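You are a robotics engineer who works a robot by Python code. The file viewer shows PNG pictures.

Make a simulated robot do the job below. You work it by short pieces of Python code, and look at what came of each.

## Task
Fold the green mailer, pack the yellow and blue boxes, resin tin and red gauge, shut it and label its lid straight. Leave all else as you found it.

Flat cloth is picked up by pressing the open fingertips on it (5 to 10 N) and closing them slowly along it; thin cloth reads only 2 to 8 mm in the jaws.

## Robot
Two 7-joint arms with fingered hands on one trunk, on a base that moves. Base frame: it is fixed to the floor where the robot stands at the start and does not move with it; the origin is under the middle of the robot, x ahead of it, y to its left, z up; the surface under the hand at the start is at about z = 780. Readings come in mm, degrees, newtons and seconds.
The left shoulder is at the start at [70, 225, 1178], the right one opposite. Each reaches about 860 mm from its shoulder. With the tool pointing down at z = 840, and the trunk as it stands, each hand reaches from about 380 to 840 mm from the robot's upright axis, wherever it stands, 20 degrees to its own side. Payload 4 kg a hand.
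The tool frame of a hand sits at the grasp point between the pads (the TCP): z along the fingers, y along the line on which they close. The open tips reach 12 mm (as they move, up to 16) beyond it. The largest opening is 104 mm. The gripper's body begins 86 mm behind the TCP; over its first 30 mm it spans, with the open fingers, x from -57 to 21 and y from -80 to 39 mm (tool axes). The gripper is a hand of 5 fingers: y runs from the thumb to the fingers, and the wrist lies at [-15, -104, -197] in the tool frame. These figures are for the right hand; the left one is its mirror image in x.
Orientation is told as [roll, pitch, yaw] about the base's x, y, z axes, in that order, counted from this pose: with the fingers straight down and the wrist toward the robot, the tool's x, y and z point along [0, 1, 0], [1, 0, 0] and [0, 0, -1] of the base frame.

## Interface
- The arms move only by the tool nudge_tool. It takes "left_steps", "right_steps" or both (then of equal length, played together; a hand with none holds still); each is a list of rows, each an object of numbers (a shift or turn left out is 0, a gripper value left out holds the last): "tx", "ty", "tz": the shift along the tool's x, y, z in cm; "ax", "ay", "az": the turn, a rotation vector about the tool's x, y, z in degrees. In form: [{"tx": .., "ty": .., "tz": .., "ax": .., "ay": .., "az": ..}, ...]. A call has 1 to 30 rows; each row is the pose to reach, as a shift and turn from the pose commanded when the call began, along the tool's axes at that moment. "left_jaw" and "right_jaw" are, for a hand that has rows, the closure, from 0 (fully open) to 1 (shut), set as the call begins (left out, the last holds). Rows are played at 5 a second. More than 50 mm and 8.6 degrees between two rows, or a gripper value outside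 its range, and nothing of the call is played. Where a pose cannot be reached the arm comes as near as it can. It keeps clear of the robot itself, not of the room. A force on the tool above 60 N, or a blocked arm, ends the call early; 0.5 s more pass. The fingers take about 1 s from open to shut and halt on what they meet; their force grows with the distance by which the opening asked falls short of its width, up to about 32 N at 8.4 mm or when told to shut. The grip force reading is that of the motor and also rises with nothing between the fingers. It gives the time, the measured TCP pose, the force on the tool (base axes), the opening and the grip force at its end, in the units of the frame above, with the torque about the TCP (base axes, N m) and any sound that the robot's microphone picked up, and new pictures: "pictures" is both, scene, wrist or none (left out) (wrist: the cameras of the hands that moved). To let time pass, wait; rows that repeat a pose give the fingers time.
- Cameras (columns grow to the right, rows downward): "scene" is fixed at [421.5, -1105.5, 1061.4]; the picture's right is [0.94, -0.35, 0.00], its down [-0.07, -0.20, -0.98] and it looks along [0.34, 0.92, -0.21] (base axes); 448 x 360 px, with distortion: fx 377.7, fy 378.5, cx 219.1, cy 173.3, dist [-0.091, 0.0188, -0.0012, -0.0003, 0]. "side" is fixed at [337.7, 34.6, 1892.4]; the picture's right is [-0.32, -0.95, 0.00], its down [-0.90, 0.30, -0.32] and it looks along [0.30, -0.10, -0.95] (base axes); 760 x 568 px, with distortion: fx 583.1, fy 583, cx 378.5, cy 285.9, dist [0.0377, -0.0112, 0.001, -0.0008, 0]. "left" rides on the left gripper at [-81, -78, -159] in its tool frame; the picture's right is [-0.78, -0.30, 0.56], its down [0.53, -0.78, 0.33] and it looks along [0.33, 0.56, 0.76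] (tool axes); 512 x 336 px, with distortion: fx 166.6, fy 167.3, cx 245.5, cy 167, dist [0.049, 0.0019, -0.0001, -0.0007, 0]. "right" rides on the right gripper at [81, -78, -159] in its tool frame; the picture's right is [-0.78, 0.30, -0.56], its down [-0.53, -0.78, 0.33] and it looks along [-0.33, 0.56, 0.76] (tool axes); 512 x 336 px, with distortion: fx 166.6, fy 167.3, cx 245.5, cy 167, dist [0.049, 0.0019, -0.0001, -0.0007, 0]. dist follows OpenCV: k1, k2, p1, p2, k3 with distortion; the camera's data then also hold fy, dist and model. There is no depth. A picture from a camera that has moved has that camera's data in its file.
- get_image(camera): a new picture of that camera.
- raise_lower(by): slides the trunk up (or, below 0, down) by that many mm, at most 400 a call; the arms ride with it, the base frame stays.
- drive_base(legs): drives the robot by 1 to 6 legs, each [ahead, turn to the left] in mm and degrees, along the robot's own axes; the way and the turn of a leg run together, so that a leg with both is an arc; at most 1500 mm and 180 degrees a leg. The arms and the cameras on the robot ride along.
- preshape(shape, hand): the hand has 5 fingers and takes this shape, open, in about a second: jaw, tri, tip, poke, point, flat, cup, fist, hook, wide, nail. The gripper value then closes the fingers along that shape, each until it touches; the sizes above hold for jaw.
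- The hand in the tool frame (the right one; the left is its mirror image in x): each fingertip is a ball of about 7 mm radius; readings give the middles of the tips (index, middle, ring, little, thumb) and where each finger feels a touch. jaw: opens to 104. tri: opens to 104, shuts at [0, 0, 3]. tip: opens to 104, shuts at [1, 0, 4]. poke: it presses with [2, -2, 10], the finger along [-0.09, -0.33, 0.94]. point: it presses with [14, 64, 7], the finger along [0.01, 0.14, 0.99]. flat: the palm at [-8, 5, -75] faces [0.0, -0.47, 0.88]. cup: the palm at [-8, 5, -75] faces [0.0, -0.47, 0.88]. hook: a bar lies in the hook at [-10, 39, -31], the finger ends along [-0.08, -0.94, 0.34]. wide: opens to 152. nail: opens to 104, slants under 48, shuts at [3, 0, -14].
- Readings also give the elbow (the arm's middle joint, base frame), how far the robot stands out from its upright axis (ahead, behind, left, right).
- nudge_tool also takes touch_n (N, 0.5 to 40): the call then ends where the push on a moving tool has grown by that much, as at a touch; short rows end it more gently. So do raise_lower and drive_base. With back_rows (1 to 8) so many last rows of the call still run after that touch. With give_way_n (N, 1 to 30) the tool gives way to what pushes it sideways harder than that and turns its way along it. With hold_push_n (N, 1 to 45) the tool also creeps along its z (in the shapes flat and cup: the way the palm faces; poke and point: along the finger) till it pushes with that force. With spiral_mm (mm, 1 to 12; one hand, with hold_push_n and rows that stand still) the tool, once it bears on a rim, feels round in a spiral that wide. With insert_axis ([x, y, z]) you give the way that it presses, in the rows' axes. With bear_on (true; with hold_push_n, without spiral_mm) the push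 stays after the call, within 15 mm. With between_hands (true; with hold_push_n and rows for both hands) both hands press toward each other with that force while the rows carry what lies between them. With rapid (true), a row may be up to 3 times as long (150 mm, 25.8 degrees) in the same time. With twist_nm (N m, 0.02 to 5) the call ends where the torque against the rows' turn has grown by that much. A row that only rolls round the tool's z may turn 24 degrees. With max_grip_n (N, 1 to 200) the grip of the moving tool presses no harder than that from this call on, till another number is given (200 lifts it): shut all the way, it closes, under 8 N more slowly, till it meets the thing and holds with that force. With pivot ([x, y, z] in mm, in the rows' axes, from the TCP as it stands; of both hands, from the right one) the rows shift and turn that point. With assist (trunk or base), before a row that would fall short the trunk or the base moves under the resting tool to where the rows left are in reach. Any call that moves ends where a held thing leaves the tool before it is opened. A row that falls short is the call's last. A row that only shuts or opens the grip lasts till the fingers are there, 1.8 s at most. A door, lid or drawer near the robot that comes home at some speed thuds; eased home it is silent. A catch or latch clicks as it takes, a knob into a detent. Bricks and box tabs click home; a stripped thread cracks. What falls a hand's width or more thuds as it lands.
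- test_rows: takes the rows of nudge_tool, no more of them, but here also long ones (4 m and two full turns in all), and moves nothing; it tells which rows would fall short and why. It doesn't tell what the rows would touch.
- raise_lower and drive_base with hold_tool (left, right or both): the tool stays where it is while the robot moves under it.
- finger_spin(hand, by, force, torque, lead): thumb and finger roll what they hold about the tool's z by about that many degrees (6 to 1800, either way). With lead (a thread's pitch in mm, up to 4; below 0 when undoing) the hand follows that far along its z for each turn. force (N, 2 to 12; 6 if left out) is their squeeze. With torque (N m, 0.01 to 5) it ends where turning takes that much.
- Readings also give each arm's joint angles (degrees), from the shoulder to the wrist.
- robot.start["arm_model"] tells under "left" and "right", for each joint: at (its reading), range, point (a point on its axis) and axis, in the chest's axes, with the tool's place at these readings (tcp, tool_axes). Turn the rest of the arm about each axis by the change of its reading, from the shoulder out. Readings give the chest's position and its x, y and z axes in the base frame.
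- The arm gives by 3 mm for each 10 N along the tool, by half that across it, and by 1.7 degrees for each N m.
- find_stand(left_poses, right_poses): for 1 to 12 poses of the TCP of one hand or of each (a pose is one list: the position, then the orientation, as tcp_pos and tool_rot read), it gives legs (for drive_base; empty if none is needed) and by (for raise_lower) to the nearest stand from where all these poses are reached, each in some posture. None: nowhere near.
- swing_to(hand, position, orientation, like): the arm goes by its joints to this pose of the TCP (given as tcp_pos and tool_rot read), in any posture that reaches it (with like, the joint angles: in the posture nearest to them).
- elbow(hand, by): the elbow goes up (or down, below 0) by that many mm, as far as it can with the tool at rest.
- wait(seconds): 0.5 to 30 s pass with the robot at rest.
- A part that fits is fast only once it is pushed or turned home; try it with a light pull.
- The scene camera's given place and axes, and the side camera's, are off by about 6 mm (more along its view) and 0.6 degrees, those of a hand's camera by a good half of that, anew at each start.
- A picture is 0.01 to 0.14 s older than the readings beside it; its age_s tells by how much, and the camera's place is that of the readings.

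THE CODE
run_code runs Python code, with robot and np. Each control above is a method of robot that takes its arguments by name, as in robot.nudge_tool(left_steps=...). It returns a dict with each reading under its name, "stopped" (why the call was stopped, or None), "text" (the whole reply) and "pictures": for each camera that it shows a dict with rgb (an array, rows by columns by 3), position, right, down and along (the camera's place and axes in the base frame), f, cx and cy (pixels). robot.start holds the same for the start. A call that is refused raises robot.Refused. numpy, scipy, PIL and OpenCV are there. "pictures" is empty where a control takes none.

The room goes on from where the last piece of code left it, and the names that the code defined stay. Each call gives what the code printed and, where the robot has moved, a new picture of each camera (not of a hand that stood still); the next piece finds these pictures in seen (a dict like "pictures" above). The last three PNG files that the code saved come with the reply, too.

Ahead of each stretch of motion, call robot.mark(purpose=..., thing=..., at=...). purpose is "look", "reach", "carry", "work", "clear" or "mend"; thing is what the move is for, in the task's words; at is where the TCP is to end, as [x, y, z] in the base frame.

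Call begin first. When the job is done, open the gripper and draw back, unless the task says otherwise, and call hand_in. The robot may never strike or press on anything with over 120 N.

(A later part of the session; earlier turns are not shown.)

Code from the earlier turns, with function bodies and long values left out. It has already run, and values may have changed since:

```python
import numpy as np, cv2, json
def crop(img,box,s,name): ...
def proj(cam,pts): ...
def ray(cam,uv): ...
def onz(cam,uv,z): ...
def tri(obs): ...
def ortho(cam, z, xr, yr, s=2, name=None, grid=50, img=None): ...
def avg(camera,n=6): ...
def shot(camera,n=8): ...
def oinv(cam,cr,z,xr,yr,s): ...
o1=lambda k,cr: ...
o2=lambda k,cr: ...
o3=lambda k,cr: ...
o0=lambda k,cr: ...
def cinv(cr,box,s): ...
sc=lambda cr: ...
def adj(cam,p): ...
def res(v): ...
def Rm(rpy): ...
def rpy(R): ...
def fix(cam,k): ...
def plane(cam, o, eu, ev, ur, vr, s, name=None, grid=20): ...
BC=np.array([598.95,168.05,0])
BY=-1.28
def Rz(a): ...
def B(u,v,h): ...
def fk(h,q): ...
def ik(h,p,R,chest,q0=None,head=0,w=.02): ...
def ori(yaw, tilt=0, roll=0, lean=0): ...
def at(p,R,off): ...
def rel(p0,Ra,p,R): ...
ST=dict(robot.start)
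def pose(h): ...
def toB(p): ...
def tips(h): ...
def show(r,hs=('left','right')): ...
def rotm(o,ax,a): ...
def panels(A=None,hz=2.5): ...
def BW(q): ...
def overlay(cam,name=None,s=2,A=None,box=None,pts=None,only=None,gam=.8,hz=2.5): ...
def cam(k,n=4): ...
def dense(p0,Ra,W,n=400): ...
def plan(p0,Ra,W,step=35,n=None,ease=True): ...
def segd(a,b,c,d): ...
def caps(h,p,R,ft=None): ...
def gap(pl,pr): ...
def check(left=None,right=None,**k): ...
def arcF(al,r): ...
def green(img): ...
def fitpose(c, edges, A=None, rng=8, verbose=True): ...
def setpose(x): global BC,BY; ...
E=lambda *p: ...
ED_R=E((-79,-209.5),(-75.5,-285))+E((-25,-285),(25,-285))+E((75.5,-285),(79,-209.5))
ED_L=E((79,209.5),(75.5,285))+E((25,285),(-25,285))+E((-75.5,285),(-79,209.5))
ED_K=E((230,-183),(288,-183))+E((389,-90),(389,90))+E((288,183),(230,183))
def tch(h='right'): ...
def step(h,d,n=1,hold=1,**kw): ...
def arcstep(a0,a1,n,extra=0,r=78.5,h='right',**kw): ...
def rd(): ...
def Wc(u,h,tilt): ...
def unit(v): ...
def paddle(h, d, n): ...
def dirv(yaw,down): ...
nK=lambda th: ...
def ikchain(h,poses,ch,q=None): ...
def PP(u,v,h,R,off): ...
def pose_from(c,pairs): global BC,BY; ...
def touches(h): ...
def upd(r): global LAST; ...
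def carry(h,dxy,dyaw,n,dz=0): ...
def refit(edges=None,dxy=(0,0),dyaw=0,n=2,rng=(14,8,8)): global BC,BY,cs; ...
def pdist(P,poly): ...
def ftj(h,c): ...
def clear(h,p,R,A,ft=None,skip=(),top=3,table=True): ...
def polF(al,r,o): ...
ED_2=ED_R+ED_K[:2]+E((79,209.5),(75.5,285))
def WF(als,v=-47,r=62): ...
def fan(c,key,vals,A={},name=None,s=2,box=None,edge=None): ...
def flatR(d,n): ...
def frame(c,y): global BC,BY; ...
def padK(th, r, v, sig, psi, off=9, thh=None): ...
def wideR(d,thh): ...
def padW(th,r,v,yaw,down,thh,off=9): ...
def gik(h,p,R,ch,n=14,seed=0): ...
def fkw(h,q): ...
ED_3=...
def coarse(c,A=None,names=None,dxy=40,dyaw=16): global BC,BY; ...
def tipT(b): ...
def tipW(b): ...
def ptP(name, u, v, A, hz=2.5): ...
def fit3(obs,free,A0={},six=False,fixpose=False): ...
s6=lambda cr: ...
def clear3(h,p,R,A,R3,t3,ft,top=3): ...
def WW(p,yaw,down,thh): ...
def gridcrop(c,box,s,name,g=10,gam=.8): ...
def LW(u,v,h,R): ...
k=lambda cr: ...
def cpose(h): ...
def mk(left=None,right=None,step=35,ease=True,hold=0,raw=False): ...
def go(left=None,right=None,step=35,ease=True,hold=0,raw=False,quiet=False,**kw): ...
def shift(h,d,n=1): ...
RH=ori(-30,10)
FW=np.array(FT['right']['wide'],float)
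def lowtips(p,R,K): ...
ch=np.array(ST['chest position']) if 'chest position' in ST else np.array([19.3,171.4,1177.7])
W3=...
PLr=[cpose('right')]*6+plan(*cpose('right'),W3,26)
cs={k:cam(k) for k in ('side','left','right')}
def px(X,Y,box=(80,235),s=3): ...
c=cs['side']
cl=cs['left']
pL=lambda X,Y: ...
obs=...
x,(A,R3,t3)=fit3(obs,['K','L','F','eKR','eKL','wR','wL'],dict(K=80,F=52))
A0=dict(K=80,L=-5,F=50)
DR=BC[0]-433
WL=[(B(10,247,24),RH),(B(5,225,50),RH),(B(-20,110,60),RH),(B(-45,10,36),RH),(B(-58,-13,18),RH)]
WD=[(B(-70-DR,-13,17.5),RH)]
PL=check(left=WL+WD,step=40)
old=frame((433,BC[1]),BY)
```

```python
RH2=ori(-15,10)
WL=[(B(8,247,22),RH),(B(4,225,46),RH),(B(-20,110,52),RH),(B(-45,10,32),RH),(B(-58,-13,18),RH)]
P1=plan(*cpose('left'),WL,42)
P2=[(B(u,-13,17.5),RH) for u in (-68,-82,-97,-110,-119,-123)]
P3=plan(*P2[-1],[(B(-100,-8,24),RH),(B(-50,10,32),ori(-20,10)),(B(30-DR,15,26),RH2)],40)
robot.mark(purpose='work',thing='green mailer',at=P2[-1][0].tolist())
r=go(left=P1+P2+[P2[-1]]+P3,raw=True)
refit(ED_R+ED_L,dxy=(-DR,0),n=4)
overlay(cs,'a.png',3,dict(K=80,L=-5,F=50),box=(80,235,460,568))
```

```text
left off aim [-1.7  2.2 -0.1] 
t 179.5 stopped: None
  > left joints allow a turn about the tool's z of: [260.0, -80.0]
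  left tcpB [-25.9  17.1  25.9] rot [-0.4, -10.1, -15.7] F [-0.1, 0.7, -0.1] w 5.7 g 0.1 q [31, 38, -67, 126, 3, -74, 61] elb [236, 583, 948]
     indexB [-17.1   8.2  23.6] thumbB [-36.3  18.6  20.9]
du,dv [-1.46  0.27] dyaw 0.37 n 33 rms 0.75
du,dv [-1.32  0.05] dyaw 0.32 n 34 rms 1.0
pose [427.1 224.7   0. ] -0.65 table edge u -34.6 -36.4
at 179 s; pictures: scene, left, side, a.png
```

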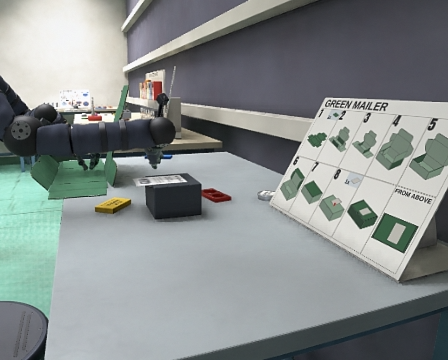

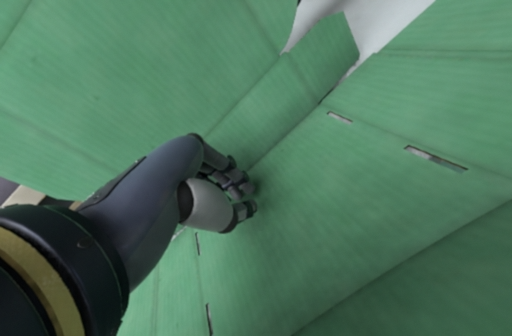

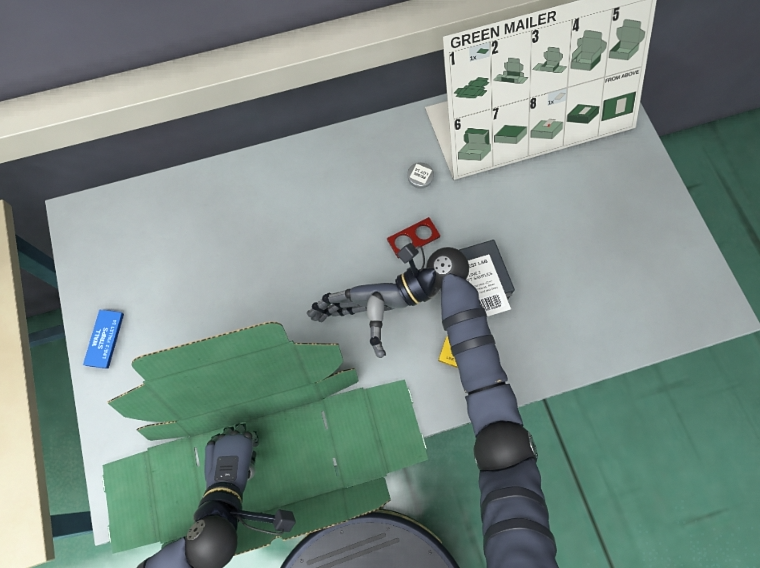

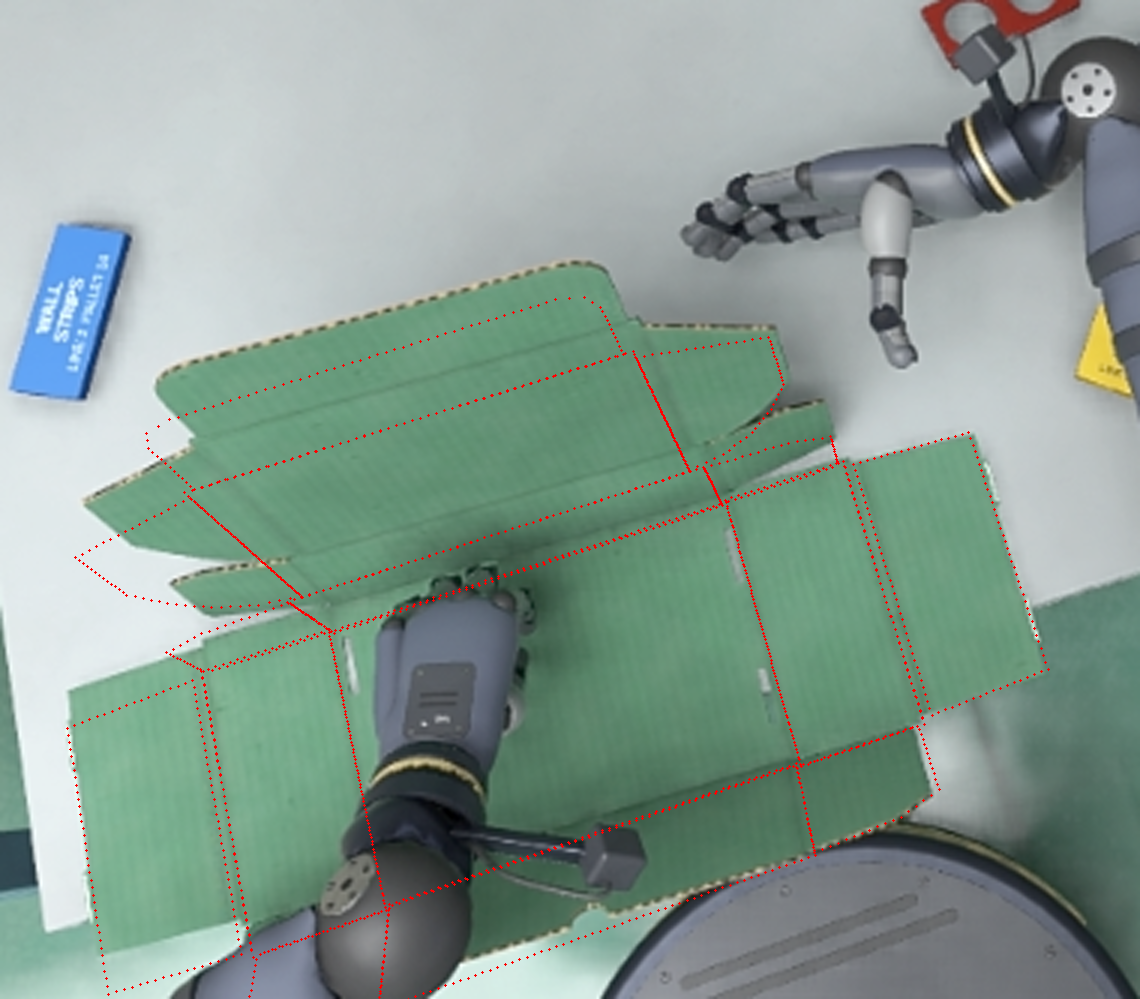

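```python
cs=cam('side');c=cs;cl=cam('left')
obs=[(c,'bR',75.5,-285,px(970,434)),(c,'bR',-75.5,-285,px(1047,668)),(c,'bL',75.5,285,px(68,690)),(c,'bL',-75.5,285,px(105,951)),
(c,'L',318,-115,px(638,318)),(c,'wR',288,-183,px(776,326)),(c,'wL',288,183,px(84,501)),(c,'eKR',141,-200,px(826,400)),(c,'eKL',141,200,px(171,582)),
(c,'eFR',-141,-200,px(932,795)),(c,'F',-158,10,px(570,928))]
x,(A,R3,t3)=fit3(obs,['K','L','F','eKR','eKL','wR','wL'],dict(K=80,F=52))
frame(x[:2],x[2]);refit(ED_R+ED_L,n=4,rng=(8,8))
overlay(cs,'a.png',3,A,box=(80,235,460,568));overlay(cl,'b.png',2.5,A)
print(toB(pose('left')[0]),toB(tips('right')))
```

```text
xy yaw z pitch roll [437.9 223.4  -3.   -0.   -0.   -0. ] {'K': np.float64(76.3), 'L': np.float64(-3.4), 'F': np.float64(44.5), 'eKR': np.float64(-12.6), 'eKL': np.float64(-13.0), 'wR': np.float64(7.4), 'wL': np.float64(0.0)} res [1.6 1.1 0.7 2.  0.1 0.  0.8 0.1 0.  0.3 1.2]
du,dv [-1.16  0.75] dyaw 0.03 n 40 rms 0.18
du,dv [-0.03  0.01] dyaw -0.0 n 39 rms 0.2
pose [436.7 224.2   0. ] -2.96 table edge u -45.9 -39.6
Traceback (most recent call last):
  File "code93", line 8, in <module>
    print(toB(pose('left')[0]),toB(tips('right')))
                               ~~~^^^^^^^^^^^^^^^
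  File "code10", line 10, in toB
    def toB(p): return Rz(-BY)@(np.array(p,float)-BC-[0,0,780.])
                       ~~~~~~~^^~~~~~~~~~~~~~~~~~~~~~~~~~~~~~~~~
ValueError: matmul: Input operand 1 has a mismatch in its core dimension 0, with gufunc signature (n?,k),(k,m?)->(n?,m?) (size 5 is different from 3)
at 179 s; pictures: a.png, b.png
```

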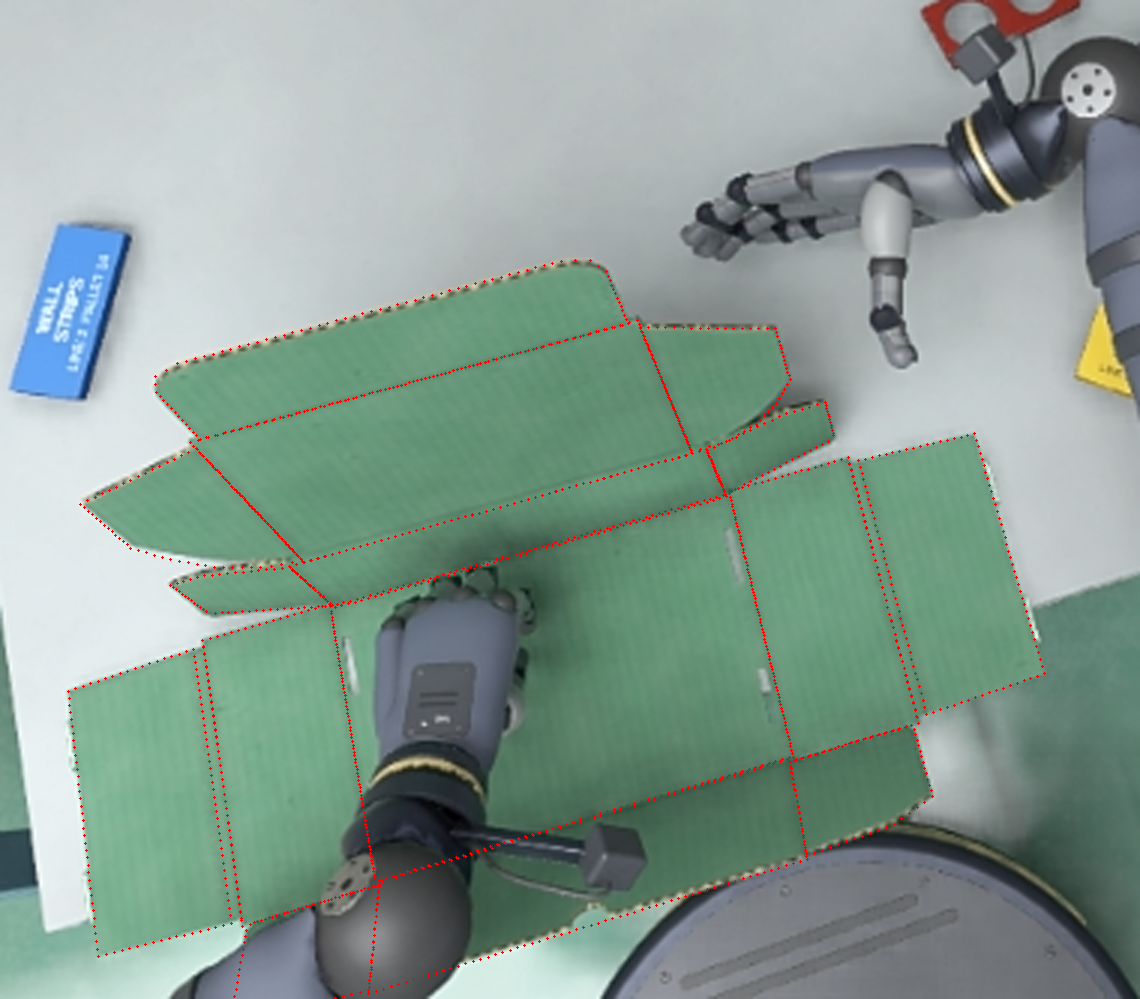

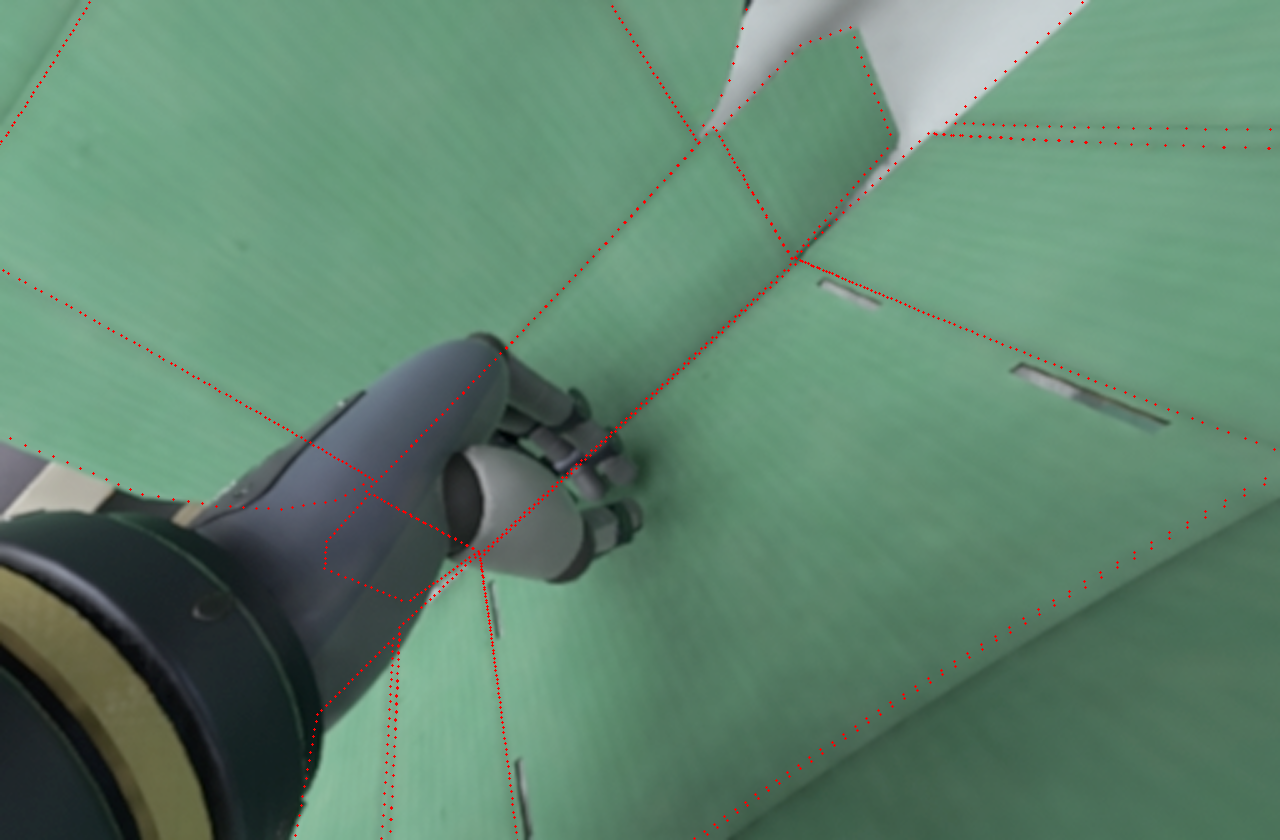

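```python
print(toB(pose('left')[0]).round(1),ST['left_fingertips'])
AN=dict(K=76,L=-3,F=45,eKR=-10,eKL=-10)
for u,v,Rr in ((35,25,ori(-12,10)),(34,25,ori(-8,4)),(37,25,ori(-8,6))):
    print(u,[clear('left',B(u,v,14),Rr,{**AN,'F':F},skip=('base',),table=False,top=2) for F in (130,140,147)])
def earpt(wall,ang,s,al,r,rho,off=9):
    # point beside the outer face of an ear; wall 'K' or 'F', s=-1 right, +1 left
    g=1 if wall=='K' else -1;a=np.radians(ang);e=np.array([g*np.cos(a),0,np.sin(a)]);n=np.array([-g*np.sin(a),0,np.cos(a)]);o=np.array([0,s,0.]);b=np.radians(al)
    t=np.cos(b)*o+np.sin(b)*n;m=np.sin(b)*o-np.cos(b)*n
    return np.array([g*81,s*123.5,1.25])+r*e+rho*t+off*m
EP=[(-25,46,58,88,24,80),(10,46,58,88,22,80),(50,45,57,85,20,80),(90,44,56,78,20,80),(120,44,56,72,20,80),(146,44,56,68,20,80)]
W=[WW(B(*earpt('K',77,-1,al,r,rho)),yw,dn,th) for al,r,rho,yw,dn,th in EP]
LH=(B(36,25,14),ori(-8,6))
for x,w in zip(EP,W):
    print(x[0],toB(w[0]+w[1]@FW[1]).round(0),clear('right',*w,{**AN,'eKR':max(x[0],-10)},ft=FW,top=5),gap(LH,w))
ikchain('right',list(enumerate(W)),ch)
PL=check(right=W,step=30)
for i,(pp,RR) in enumerate(PL['right'][:6]): print(i,toB(pp+RR@FW[1]).round(0),clear('right',pp,RR,AN,ft=FW,top=3))
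```

```text
[24.  15.8 25.9] [[-6.3, 10.3, 4.2], [10.3, 9.8, 3.8], [27.9, 10.1, 0.7], [41.3, 12.0, -11.6], [-1.2, -11.1, 3.1]]
35 [[(2.4, 'thumb0', 'F'), (8.4, 'thumb', 'F')], [(-5.9, 'thumb0', 'F'), (0.1, 'thumb', 'F')], [(-2.8, 'thumb0', 'F'), (0.5, 'thumb', 'F')]]
34 [[(5.4, 'thumb0', 'F'), (11.4, 'thumb', 'F')], [(-0.3, 'thumb0', 'F'), (5.7, 'thumb', 'F')], [(2.8, 'thumb0', 'F'), (5.1, 'thumb', 'F')]]
37 [[(6.8, 'thumb0', 'F'), (12.8, 'thumb', 'F')], [(-0.1, 'thumb0', 'F'), (5.9, 'thumb', 'F')], [(1.9, 'thumb0', 'F'), (5.8, 'thumb', 'F')]]
-25 [ 123. -172.   39.] [(6.3, 'f1b', 'eKR'), (6.7, 'f2b', 'eKR'), (8.5, 'f0b', 'eKR'), (8.6, 'f3b', 'table'), (9.2, 'f1a', 'eKR')] (176.6, 'f0a', 'f0b')
10 [  90. -182.   46.] [(-4.2, 'f0b', 'eKR'), (-1.1, 'f1b', 'eKR'), (-0.7, 'f2b', 'eKR'), (14.3, 'f1a', 'eKR'), (15.0, 'f3b', 'table')] (176.6, 'f0a', 'f0b')
50 [  54. -167.   54.] [(-5.9, 'f0b', 'eKR'), (-0.8, 'f1b', 'eKR'), (4.3, 'f2b', 'eKR'), (18.6, 'f3b', 'sR'), (18.9, 'f3b', 'aR')] (157.1, 'f0a', 'f0b')
90 [  36. -132.   57.] [(-5.0, 'f0b', 'eKR'), (-0.3, 'f1b', 'eKR'), (6.9, 'f2b', 'eKR'), (21.9, 'f3b', 'sR'), (24.4, 'f3b', 'table')] (122.8, 'f0a', 'f0b')
120 [  39. -103.   56.] [(-2.7, 'f0b', 'eKR'), (0.1, 'f1b', 'eKR'), (6.9, 'f2b', 'eKR'), (21.4, 'f3b', 'sR'), (23.0, 'f3b', 'base')] (93.9, 'f0a', 'f0b')
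146 [ 53. -82.  53.] [(-0.3, 'f0b', 'eKR'), (0.3, 'f1b', 'eKR'), (5.6, 'f2b', 'eKR'), (18.3, 'f3b', 'base'), (18.5, 'f3b', 'eKR')] (73.1, 'f0a', 'f0b')
0 [ 22.  24.  -7.  76.  93. -96.  17.] 0.0 elbow [ 217. -188.  906.] wrist [ 527. -195.  923.]
1 [ 15.  26.  -3.  84.  96. -96.  18.] 0.0 elbow [ 184. -198.  897.] wrist [ 493. -207.  922.]
2 [  6.  25.   0.  95.  96. -92.  21.] 0.0 elbow [ 137. -193.  883.] wrist [ 445. -191.  921.]
3 [ -2.  21.   1. 107.  90. -83.  25.] 0.0 elbow [  94. -172.  870.] wrist [ 399. -149.  924.]
4 [ -6.  17.  -2. 112.  82. -77.  28.] 0.0 elbow [  77. -148.  862.] wrist [ 379. -112.  923.]
5 [ -5.  13.  -4. 112.  76. -72.  29.] 0.0 elbow [  77. -128.  857.] wrist [378. -85. 920.]
rows 12 hand gap (66.4, 'f0a', 'f0b')
every row is in reach
right fingertips at the last pose, as now bent (base frame): [[488.0, 141.0, 851.0], [484.0, 138.0, 835.0], [483.0, 129.0, 821.0], [482.0, 103.0, 809.0], [334.0, 90.0, 891.0]]
0 [ 206. -153.   66.] [(36.0, 'f3b', 'table'), (45.7, 'f3a', 'table'), (46.2, 'f2b', 'table')]
1 [ 184. -157.   52.] [(22.0, 'f3b', 'table'), (31.8, 'f3a', 'table'), (32.1, 'f2b', 'table')]
2 [ 160. -163.   43.] [(12.6, 'f3b', 'table'), (22.5, 'f3a', 'table'), (22.6, 'f2b', 'table')]
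3 [ 134. -169.   39.] [(8.6, 'f3b', 'table'), (17.1, 'f1b', 'eKR'), (17.2, 'f2b', 'eKR')]
4 [ 109. -177.   41.] [(-7.4, 'f1b', 'eKR'), (-7.4, 'f2b', 'eKR'), (-5.8, 'f0b', 'eKR')]
5 [  83. -182.   48.] [(9.7, 'f1b', 'eKR'), (10.9, 'f0b', 'eKR'), (12.2, 'f2b', 'eKR')]
at 179 s; pictures: scene, side
```

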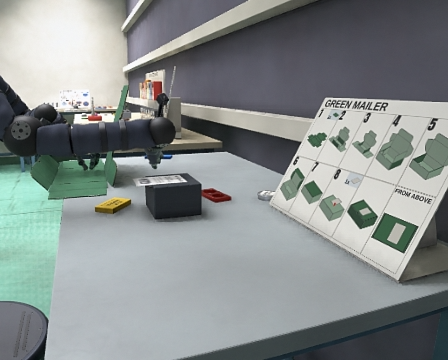

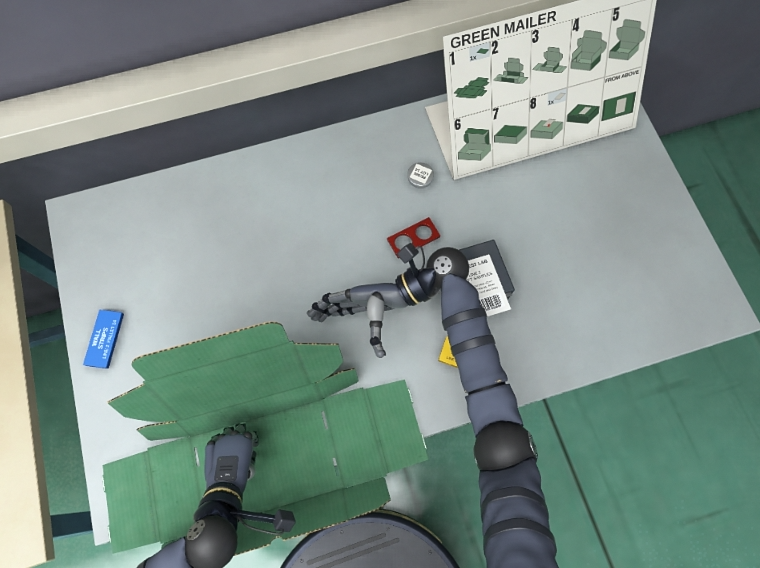

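```python
RH3=ori(-8,6)
PLr=plan(*cpose('right'),W,24);PLr+=[PLr[-1]]*5
PLl=[(B(33,22,22),ori(-10,8)),(B(38,25,15),RH3),(B(38,25,8),RH3),(B(37,25,3),RH3),(B(35,25.5,0.5),RH3)]
PLl+=[PLl[-1]]*(len(PLr)-len(PLl));print(len(PLr))
robot.mark(purpose='work',thing='green mailer right back ear',at=W[-1][0].tolist())
r=go(left=PLl,right=PLr,raw=True)
print(touches('left'),touches('right'))
cs=cam('side');cl=cam('left');cr=cam('right')
A={**AN,'eKR':140}
overlay(cs,'a.png',3,A,box=(80,235,460,568));overlay(cl,'b.png',2.5,A);overlay(cr,'c.png',2.5,A)
```

```text
19
left off aim [ 2.9  0.8 16.4] CMD kept
right off aim [-0.3 -1.2  1.8] 
t 184.2 stopped: None
  > left_touch: [-, -, -, -, [-3.9, -13.4, 11.6]]
  > right_touch: [[10.2, 89.1, -10.9], -, -, -, -]
  > left joints allow a turn about the tool's z of: [250.0, -70.0]
  > right joints allow a turn about the tool's z of: [180.0, -180.0]
  left tcpB [37.9 26.5 16.9] rot [-0.4, -6.6, -11.2] F [0.3, 2.0, 23.4] w 6.8 g 0.0 q [31, 36, -65, 121, 6, -77, 61] elb [242, 574, 941]
     indexB [47.6 18.7 14. ] thumbB [27.3 27.9 14. ]
  right tcpB [-25.3 -97.1  85.3] rot [76.9, 15.2, 17.9] F [-0.8, 0.5, 0.0] w 151.9 g 0.0 q [-5, 15, -5, 113, 77, -71, 30] elb [80, -136, 859]
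     indexB [ 55.3 -80.2  73. ] thumbB [ -94.7 -138.8  110.9]
[(4, [25.4, 24.3, 3.9])] [(0, [61.0, -73.1, 73.9])]
at 184 s; pictures: scene, right, left, side, a.png, b.png, c.png
```

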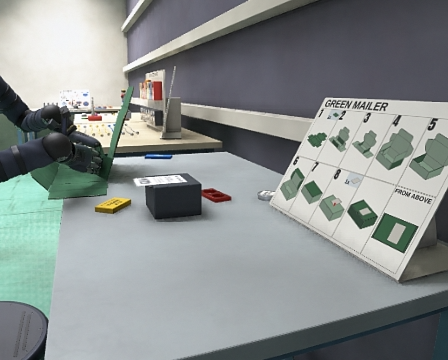

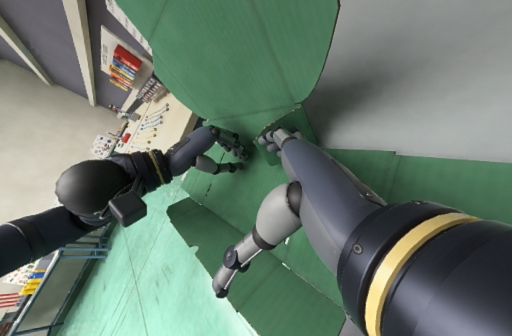

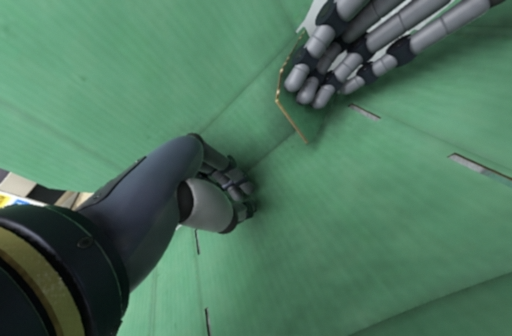

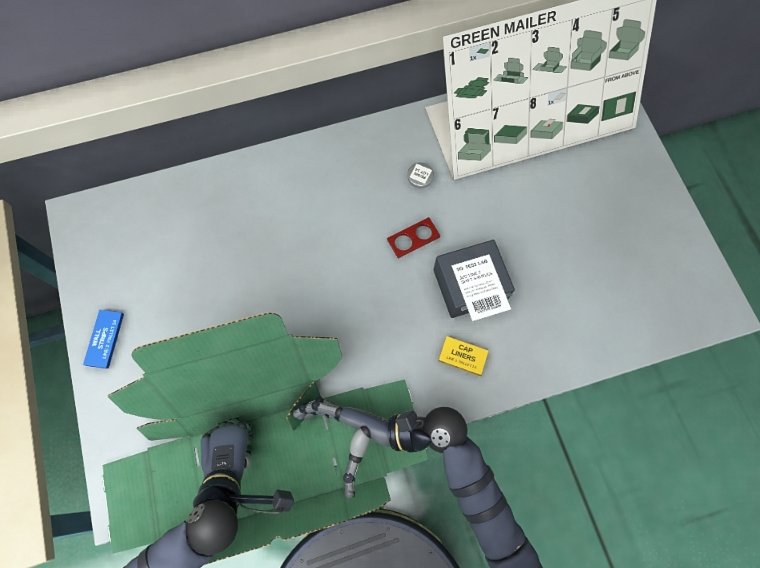

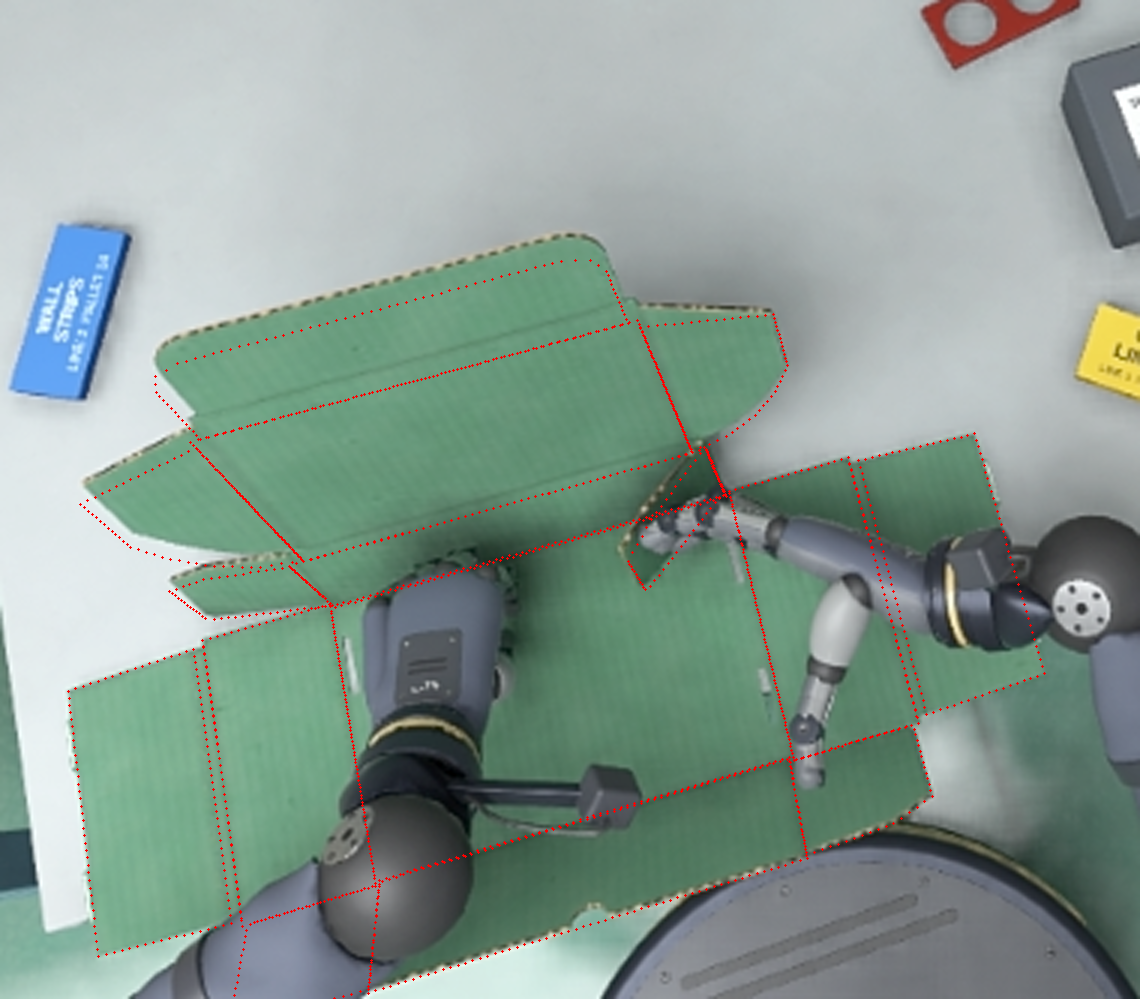

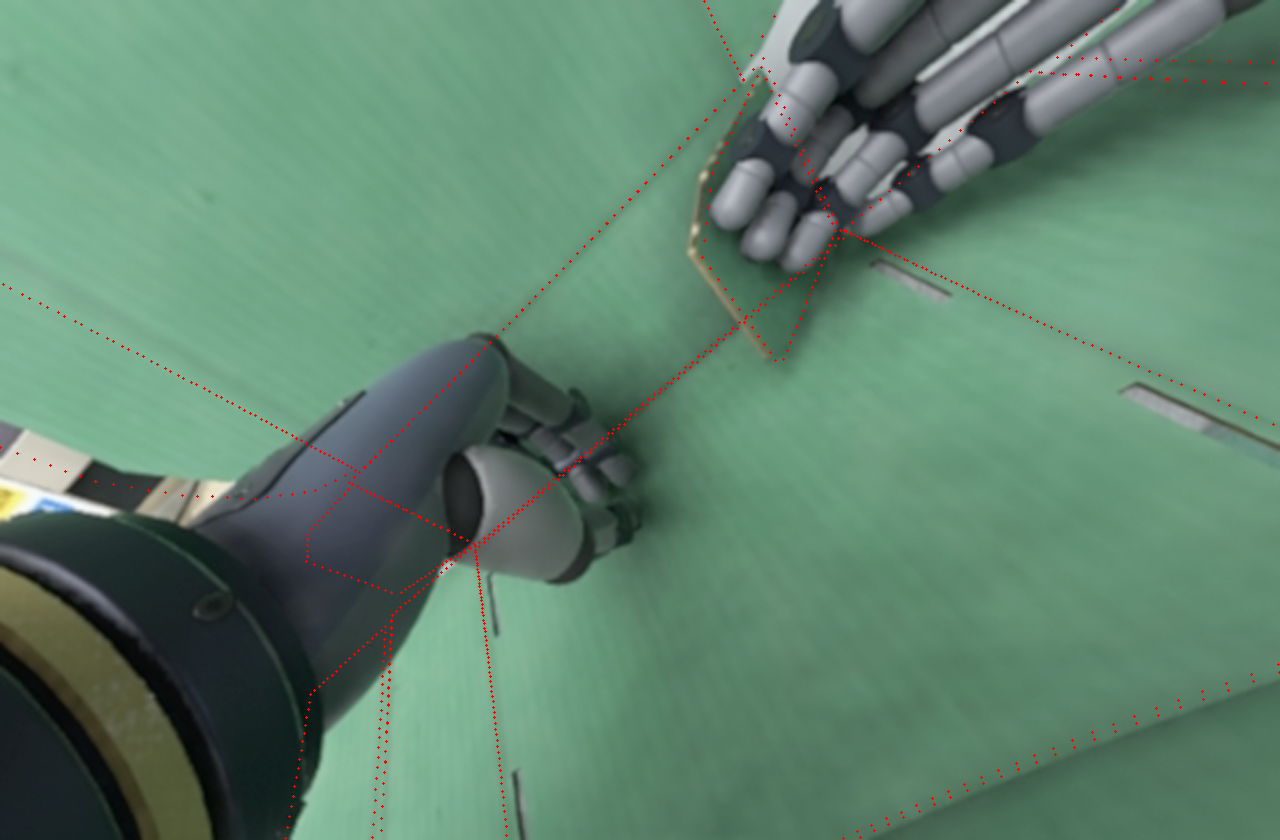

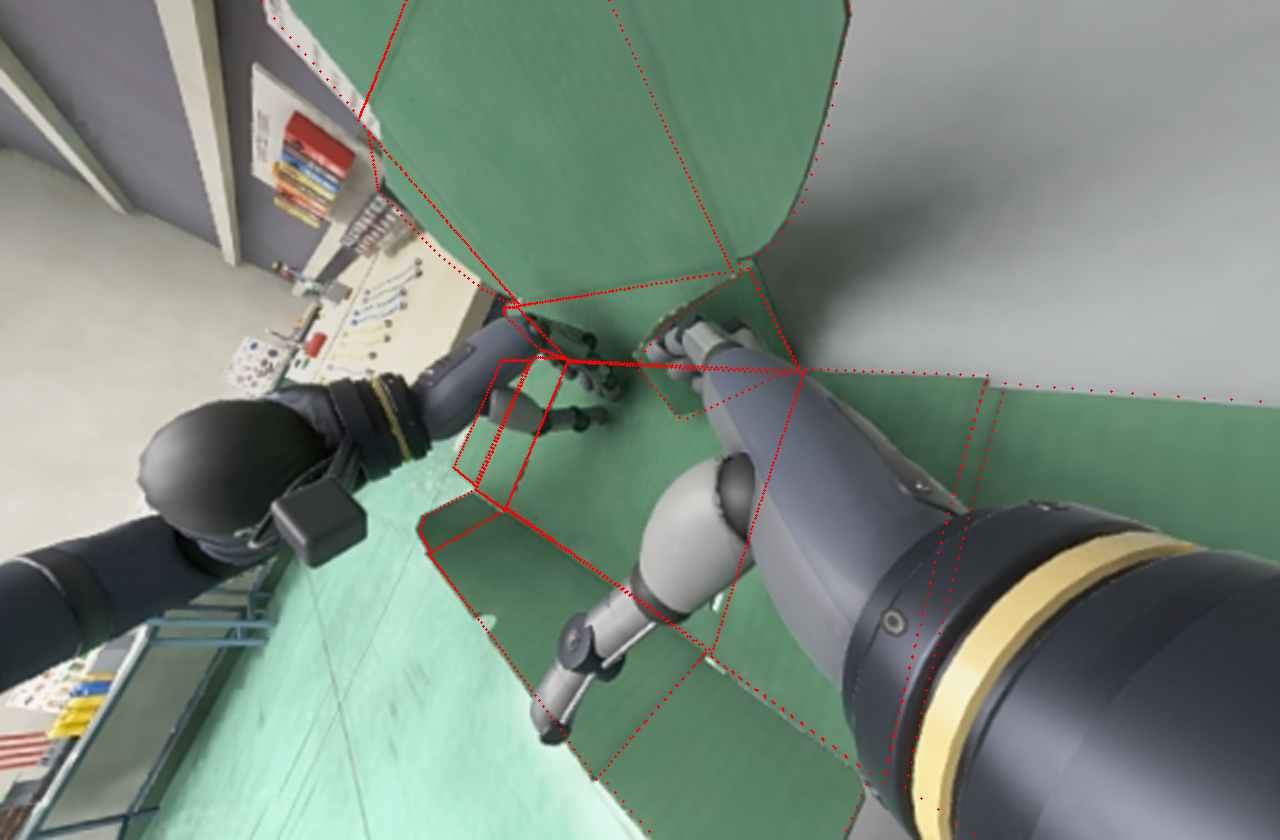

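```python
def fwpt(F,r,v,off=9):
    a=np.radians(F);e=np.array([-np.cos(a),0,np.sin(a)]);n=np.array([np.sin(a),0,np.cos(a)]);return np.array([-81,v,1.25])+r*e-off*n
AN=dict(K=74,L=-3,F=45,eKR=80,eKL=-10)
WA=[WW(B(*earpt('K',75,-1,115,46,56)),72,20,80),WW(B(*earpt('K',75,-1,70,56,60)),76,20,82),WW(B(-50,-150,95),72,18,88),WW(B(-140,-115,88),68,14,98),WW(B(-165,-85,45),64,10,108)]
FP=[(36,50,-62,60,6,118),(60,50,-58,60,8,110),(90,50,-55,60,12,90),(118,50,-55,60,16,70),(138,50,-55,60,18,56)]
WB=[WW(B(*fwpt(F,r,v)),yw,dn,th) for F,r,v,yw,dn,th in FP]
LH=pose('left')
for w in WA: print(toB(w[0]+w[1]@FW[1]).round(0),clear('right',*w,AN,ft=FW,top=3),gap(LH,w))
for x,w in zip(FP,WB): print(x[0],toB(w[0]+w[1]@FW[1]).round(0),clear('right',*w,{**AN,'F':max(45,x[0])},ft=FW,top=7),gap(LH,w))
ikchain('right',list(enumerate(WA+WB)),ch)
PL=check(right=WA+WB,step=35)
```

```text
[  40. -108.   60.] [(-8.8, 'f1b', 'eKR'), (-7.3, 'f2b', 'eKR'), (-1.6, 'f3b', 'eKR')] (100.4, 'f0a', 'f0b')
[  44. -152.   69.] [(4.9, 'f0b', 'eKR'), (9.8, 'f1b', 'eKR'), (16.9, 'f2b', 'eKR')] (143.2, 'palm2', 'f0b')
[ -50. -150.   95.] [(60.2, 'f3b', 'sR'), (61.8, 'f3b', 'eFR'), (63.2, 'f3b', 'aR')] (91.9, 'cam', 'f0b')
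[-140. -115.   88.] [(2.1, 'f3b', 'eFR'), (9.7, 'f2b', 'F'), (11.5, 'f2b', 'eFR')] (86.3, 'cam', 'f0b')
[-165.  -85.   45.] [(22.1, 'f1b', 'F'), (26.9, 'f0b', 'F'), (27.9, 'f2b', 'F')] (119.7, 'cam', 'f0b')
36 [-127.  -62.   23.] [(3.8, 'f0b', 'F'), (7.4, 'f1b', 'F'), (13.1, 'f0a', 'F'), (14.0, 'f2b', 'F'), (15.3, 'f3b', 'F'), (16.1, 'f1a', 'F'), (16.5, 'f3a', 'eFR')] (115.8, 'cam', 'f0b')
60 [-114.  -58.   40.] [(-1.9, 'f0b', 'F'), (-0.3, 'f1b', 'F'), (4.9, 'f2b', 'F'), (5.7, 'f3b', 'F'), (9.7, 'f3a', 'F'), (9.7, 'f3a', 'eFR'), (11.2, 'f3b', 'eFR')] (93.3, 'cam', 'f0b')
90 [-90. -55.  51.] [(-0.3, 'f1b', 'F'), (1.0, 'f0b', 'F'), (2.7, 'f2b', 'F'), (3.5, 'f3b', 'F'), (12.1, 'f3a', 'F'), (12.6, 'f3a', 'eFR'), (14.6, 'f3b', 'eFR')] (72.5, 'cam', 'f0b')
118 [-65. -55.  50.] [(-0.3, 'f1b', 'F'), (0.7, 'f2b', 'F'), (0.8, 'f3b', 'F'), (3.4, 'f0b', 'F'), (11.8, 'f3a', 'F'), (12.3, 'f3b', 'base'), (13.6, 'f3a', 'eFR')] (70.1, 'cam', 'f0a')
138 [-50. -55.  41.] [(-2.6, 'f3b', 'F'), (-0.9, 'f2b', 'F'), (-0.3, 'f1b', 'F'), (5.2, 'f0b', 'F'), (6.3, 'f3b', 'base'), (8.2, 'f3a', 'F'), (11.3, 'f3a', 'base')] (68.2, 'thumb0', 'f0b')
0 [ -5.  18.  -2. 112.  84. -76.  28.] 0.0 elbow [  78. -157.  865.] wrist [ 380. -117.  927.]
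1 [ -3.  23.   2. 108.  92. -83.  24.] 0.0 elbow [  94. -185.  875.] wrist [ 398. -167.  936.]
2 [-23.  20.  11. 128.  91. -80.  19.] 0.0 elbow [ -16. -172.  888.] wrist [ 287. -157.  953.]
3 [-45.  11.   9. 137.  87. -73.  -5.] 0.0 elbow [-129. -120.  938.] wrist [ 181. -115.  928.]
4 [-51.   4.   3. 128.  86. -67. -31.] 0.0 elbow [-156.  -76.  957.] wrist [141. -79. 867.]
5 [-44.  -1.   0. 119.  85. -63. -45.] 0.0 elbow [-129.  -49.  929.] wrist [164. -51. 827.]
6 [-43.  -1.  -1. 124.  80. -63. -31.] 0.0 elbow [-125.  -46.  925.] wrist [177. -47. 853.]
7 [-40.  -4.  -0. 128.  74. -68.  -2.] 0.0 elbow [-107.  -31.  913.] wrist [202. -42. 883.]
8 [-35.  -8.   1. 129.  68. -72.  25.] 0.0 elbow [-82. -10. 898.] wrist [228. -39. 900.]
9 [-31. -11.   3. 127.  66. -75.  41.] 0.0 elbow [-63.   8. 891.] wrist [244. -37. 901.]
rows 22 hand gap (68.2, 'thumb0', 'f0b')
every row is in reach
right fingertips at the last pose, as now bent (base frame): [[392.0, 168.0, 836.0], [383.0, 171.0, 822.0], [374.0, 168.0, 808.0], [361.0, 147.0, 793.0], [252.0, 145.0, 923.0]]
at 184 s; pictures: scene, side
```

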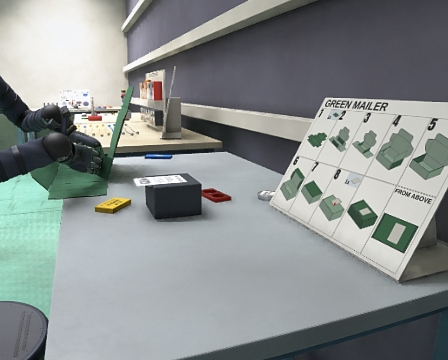

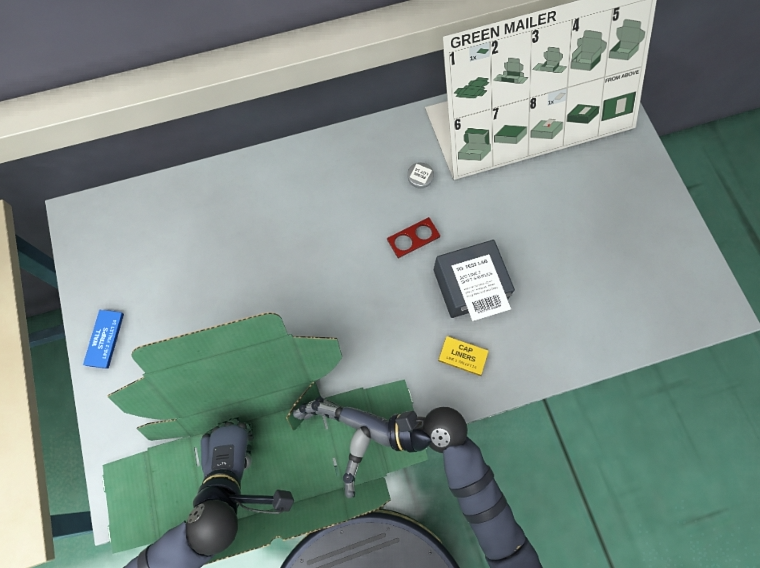

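```python
r=upd(robot.wait(seconds=2))
WA=[WW(B(*earpt('K',75,-1,112,46,56)),72,20,80),WW(B(*earpt('K',75,-1,68,54,60)),76,20,82),WW(B(-50,-150,98),72,18,88),WW(B(-145,-115,98),68,14,98),WW(B(-168,-85,48),64,10,108)]
FP=[(36,50,-62,60,6,118),(60,51,-58,60,8,110),(90,52,-55,60,12,90),(118,53,-55,60,16,70),(137,54,-55,60,18,54)]
WB=[WW(B(*fwpt(F,r,v)),yw,dn,th) for F,r,v,yw,dn,th in FP]
robot.mark(purpose='work',thing='green mailer front wall',at=WB[-1][0].tolist())
r=go(right=WA+WB,step=33,hold=2)
print(touches('left'),touches('right'),ST['left_force'])
cs=cam('side');cl=cam('left');cr=cam('right')
A={**AN,'F':137}
overlay(cs,'a.png',3,A,box=(80,235,460,568));overlay(cl,'b.png',2.5,A);overlay(cr,'c.png',2.5,A)
```

```text
right off aim [-3.5  1.1  4.3] CMD kept
t 191.9 stopped: None
  > left_touch: [-, -, -, -, [-3.1, -12.0, 12.2]]
  > right_touch: [-, [-11.9, 92.7, -30.8], [-29.9, 88.3, -35.1], [-49.4, 83.0, -37.0], -]
  > right joints allow a turn about the tool's z of: [170.0, -210.0]
  right tcpB [-112.6  -57.3  107.9] rot [99.0, 35.3, 9.1] F [-10.6, -2.6, 11.8] w 150.7 g 0.0 q [-30, 12, -10, 129, 70, -53, 56] elb [-53, -118, 884]
     indexB [-40.4 -57.4  62.9] thumbB [-177.3  -86.   154.7]
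[(4, [25.5, 22.7, 2.8])] [(1, [-42.0, -71.4, 40.8]), (2, [-55.7, -75.8, 28.3]), (3, [-71.2, -77.9, 15.4])] [0.4, 0.5, 21.2]
at 192 s; pictures: scene, right, side, a.png, b.png, c.png
```

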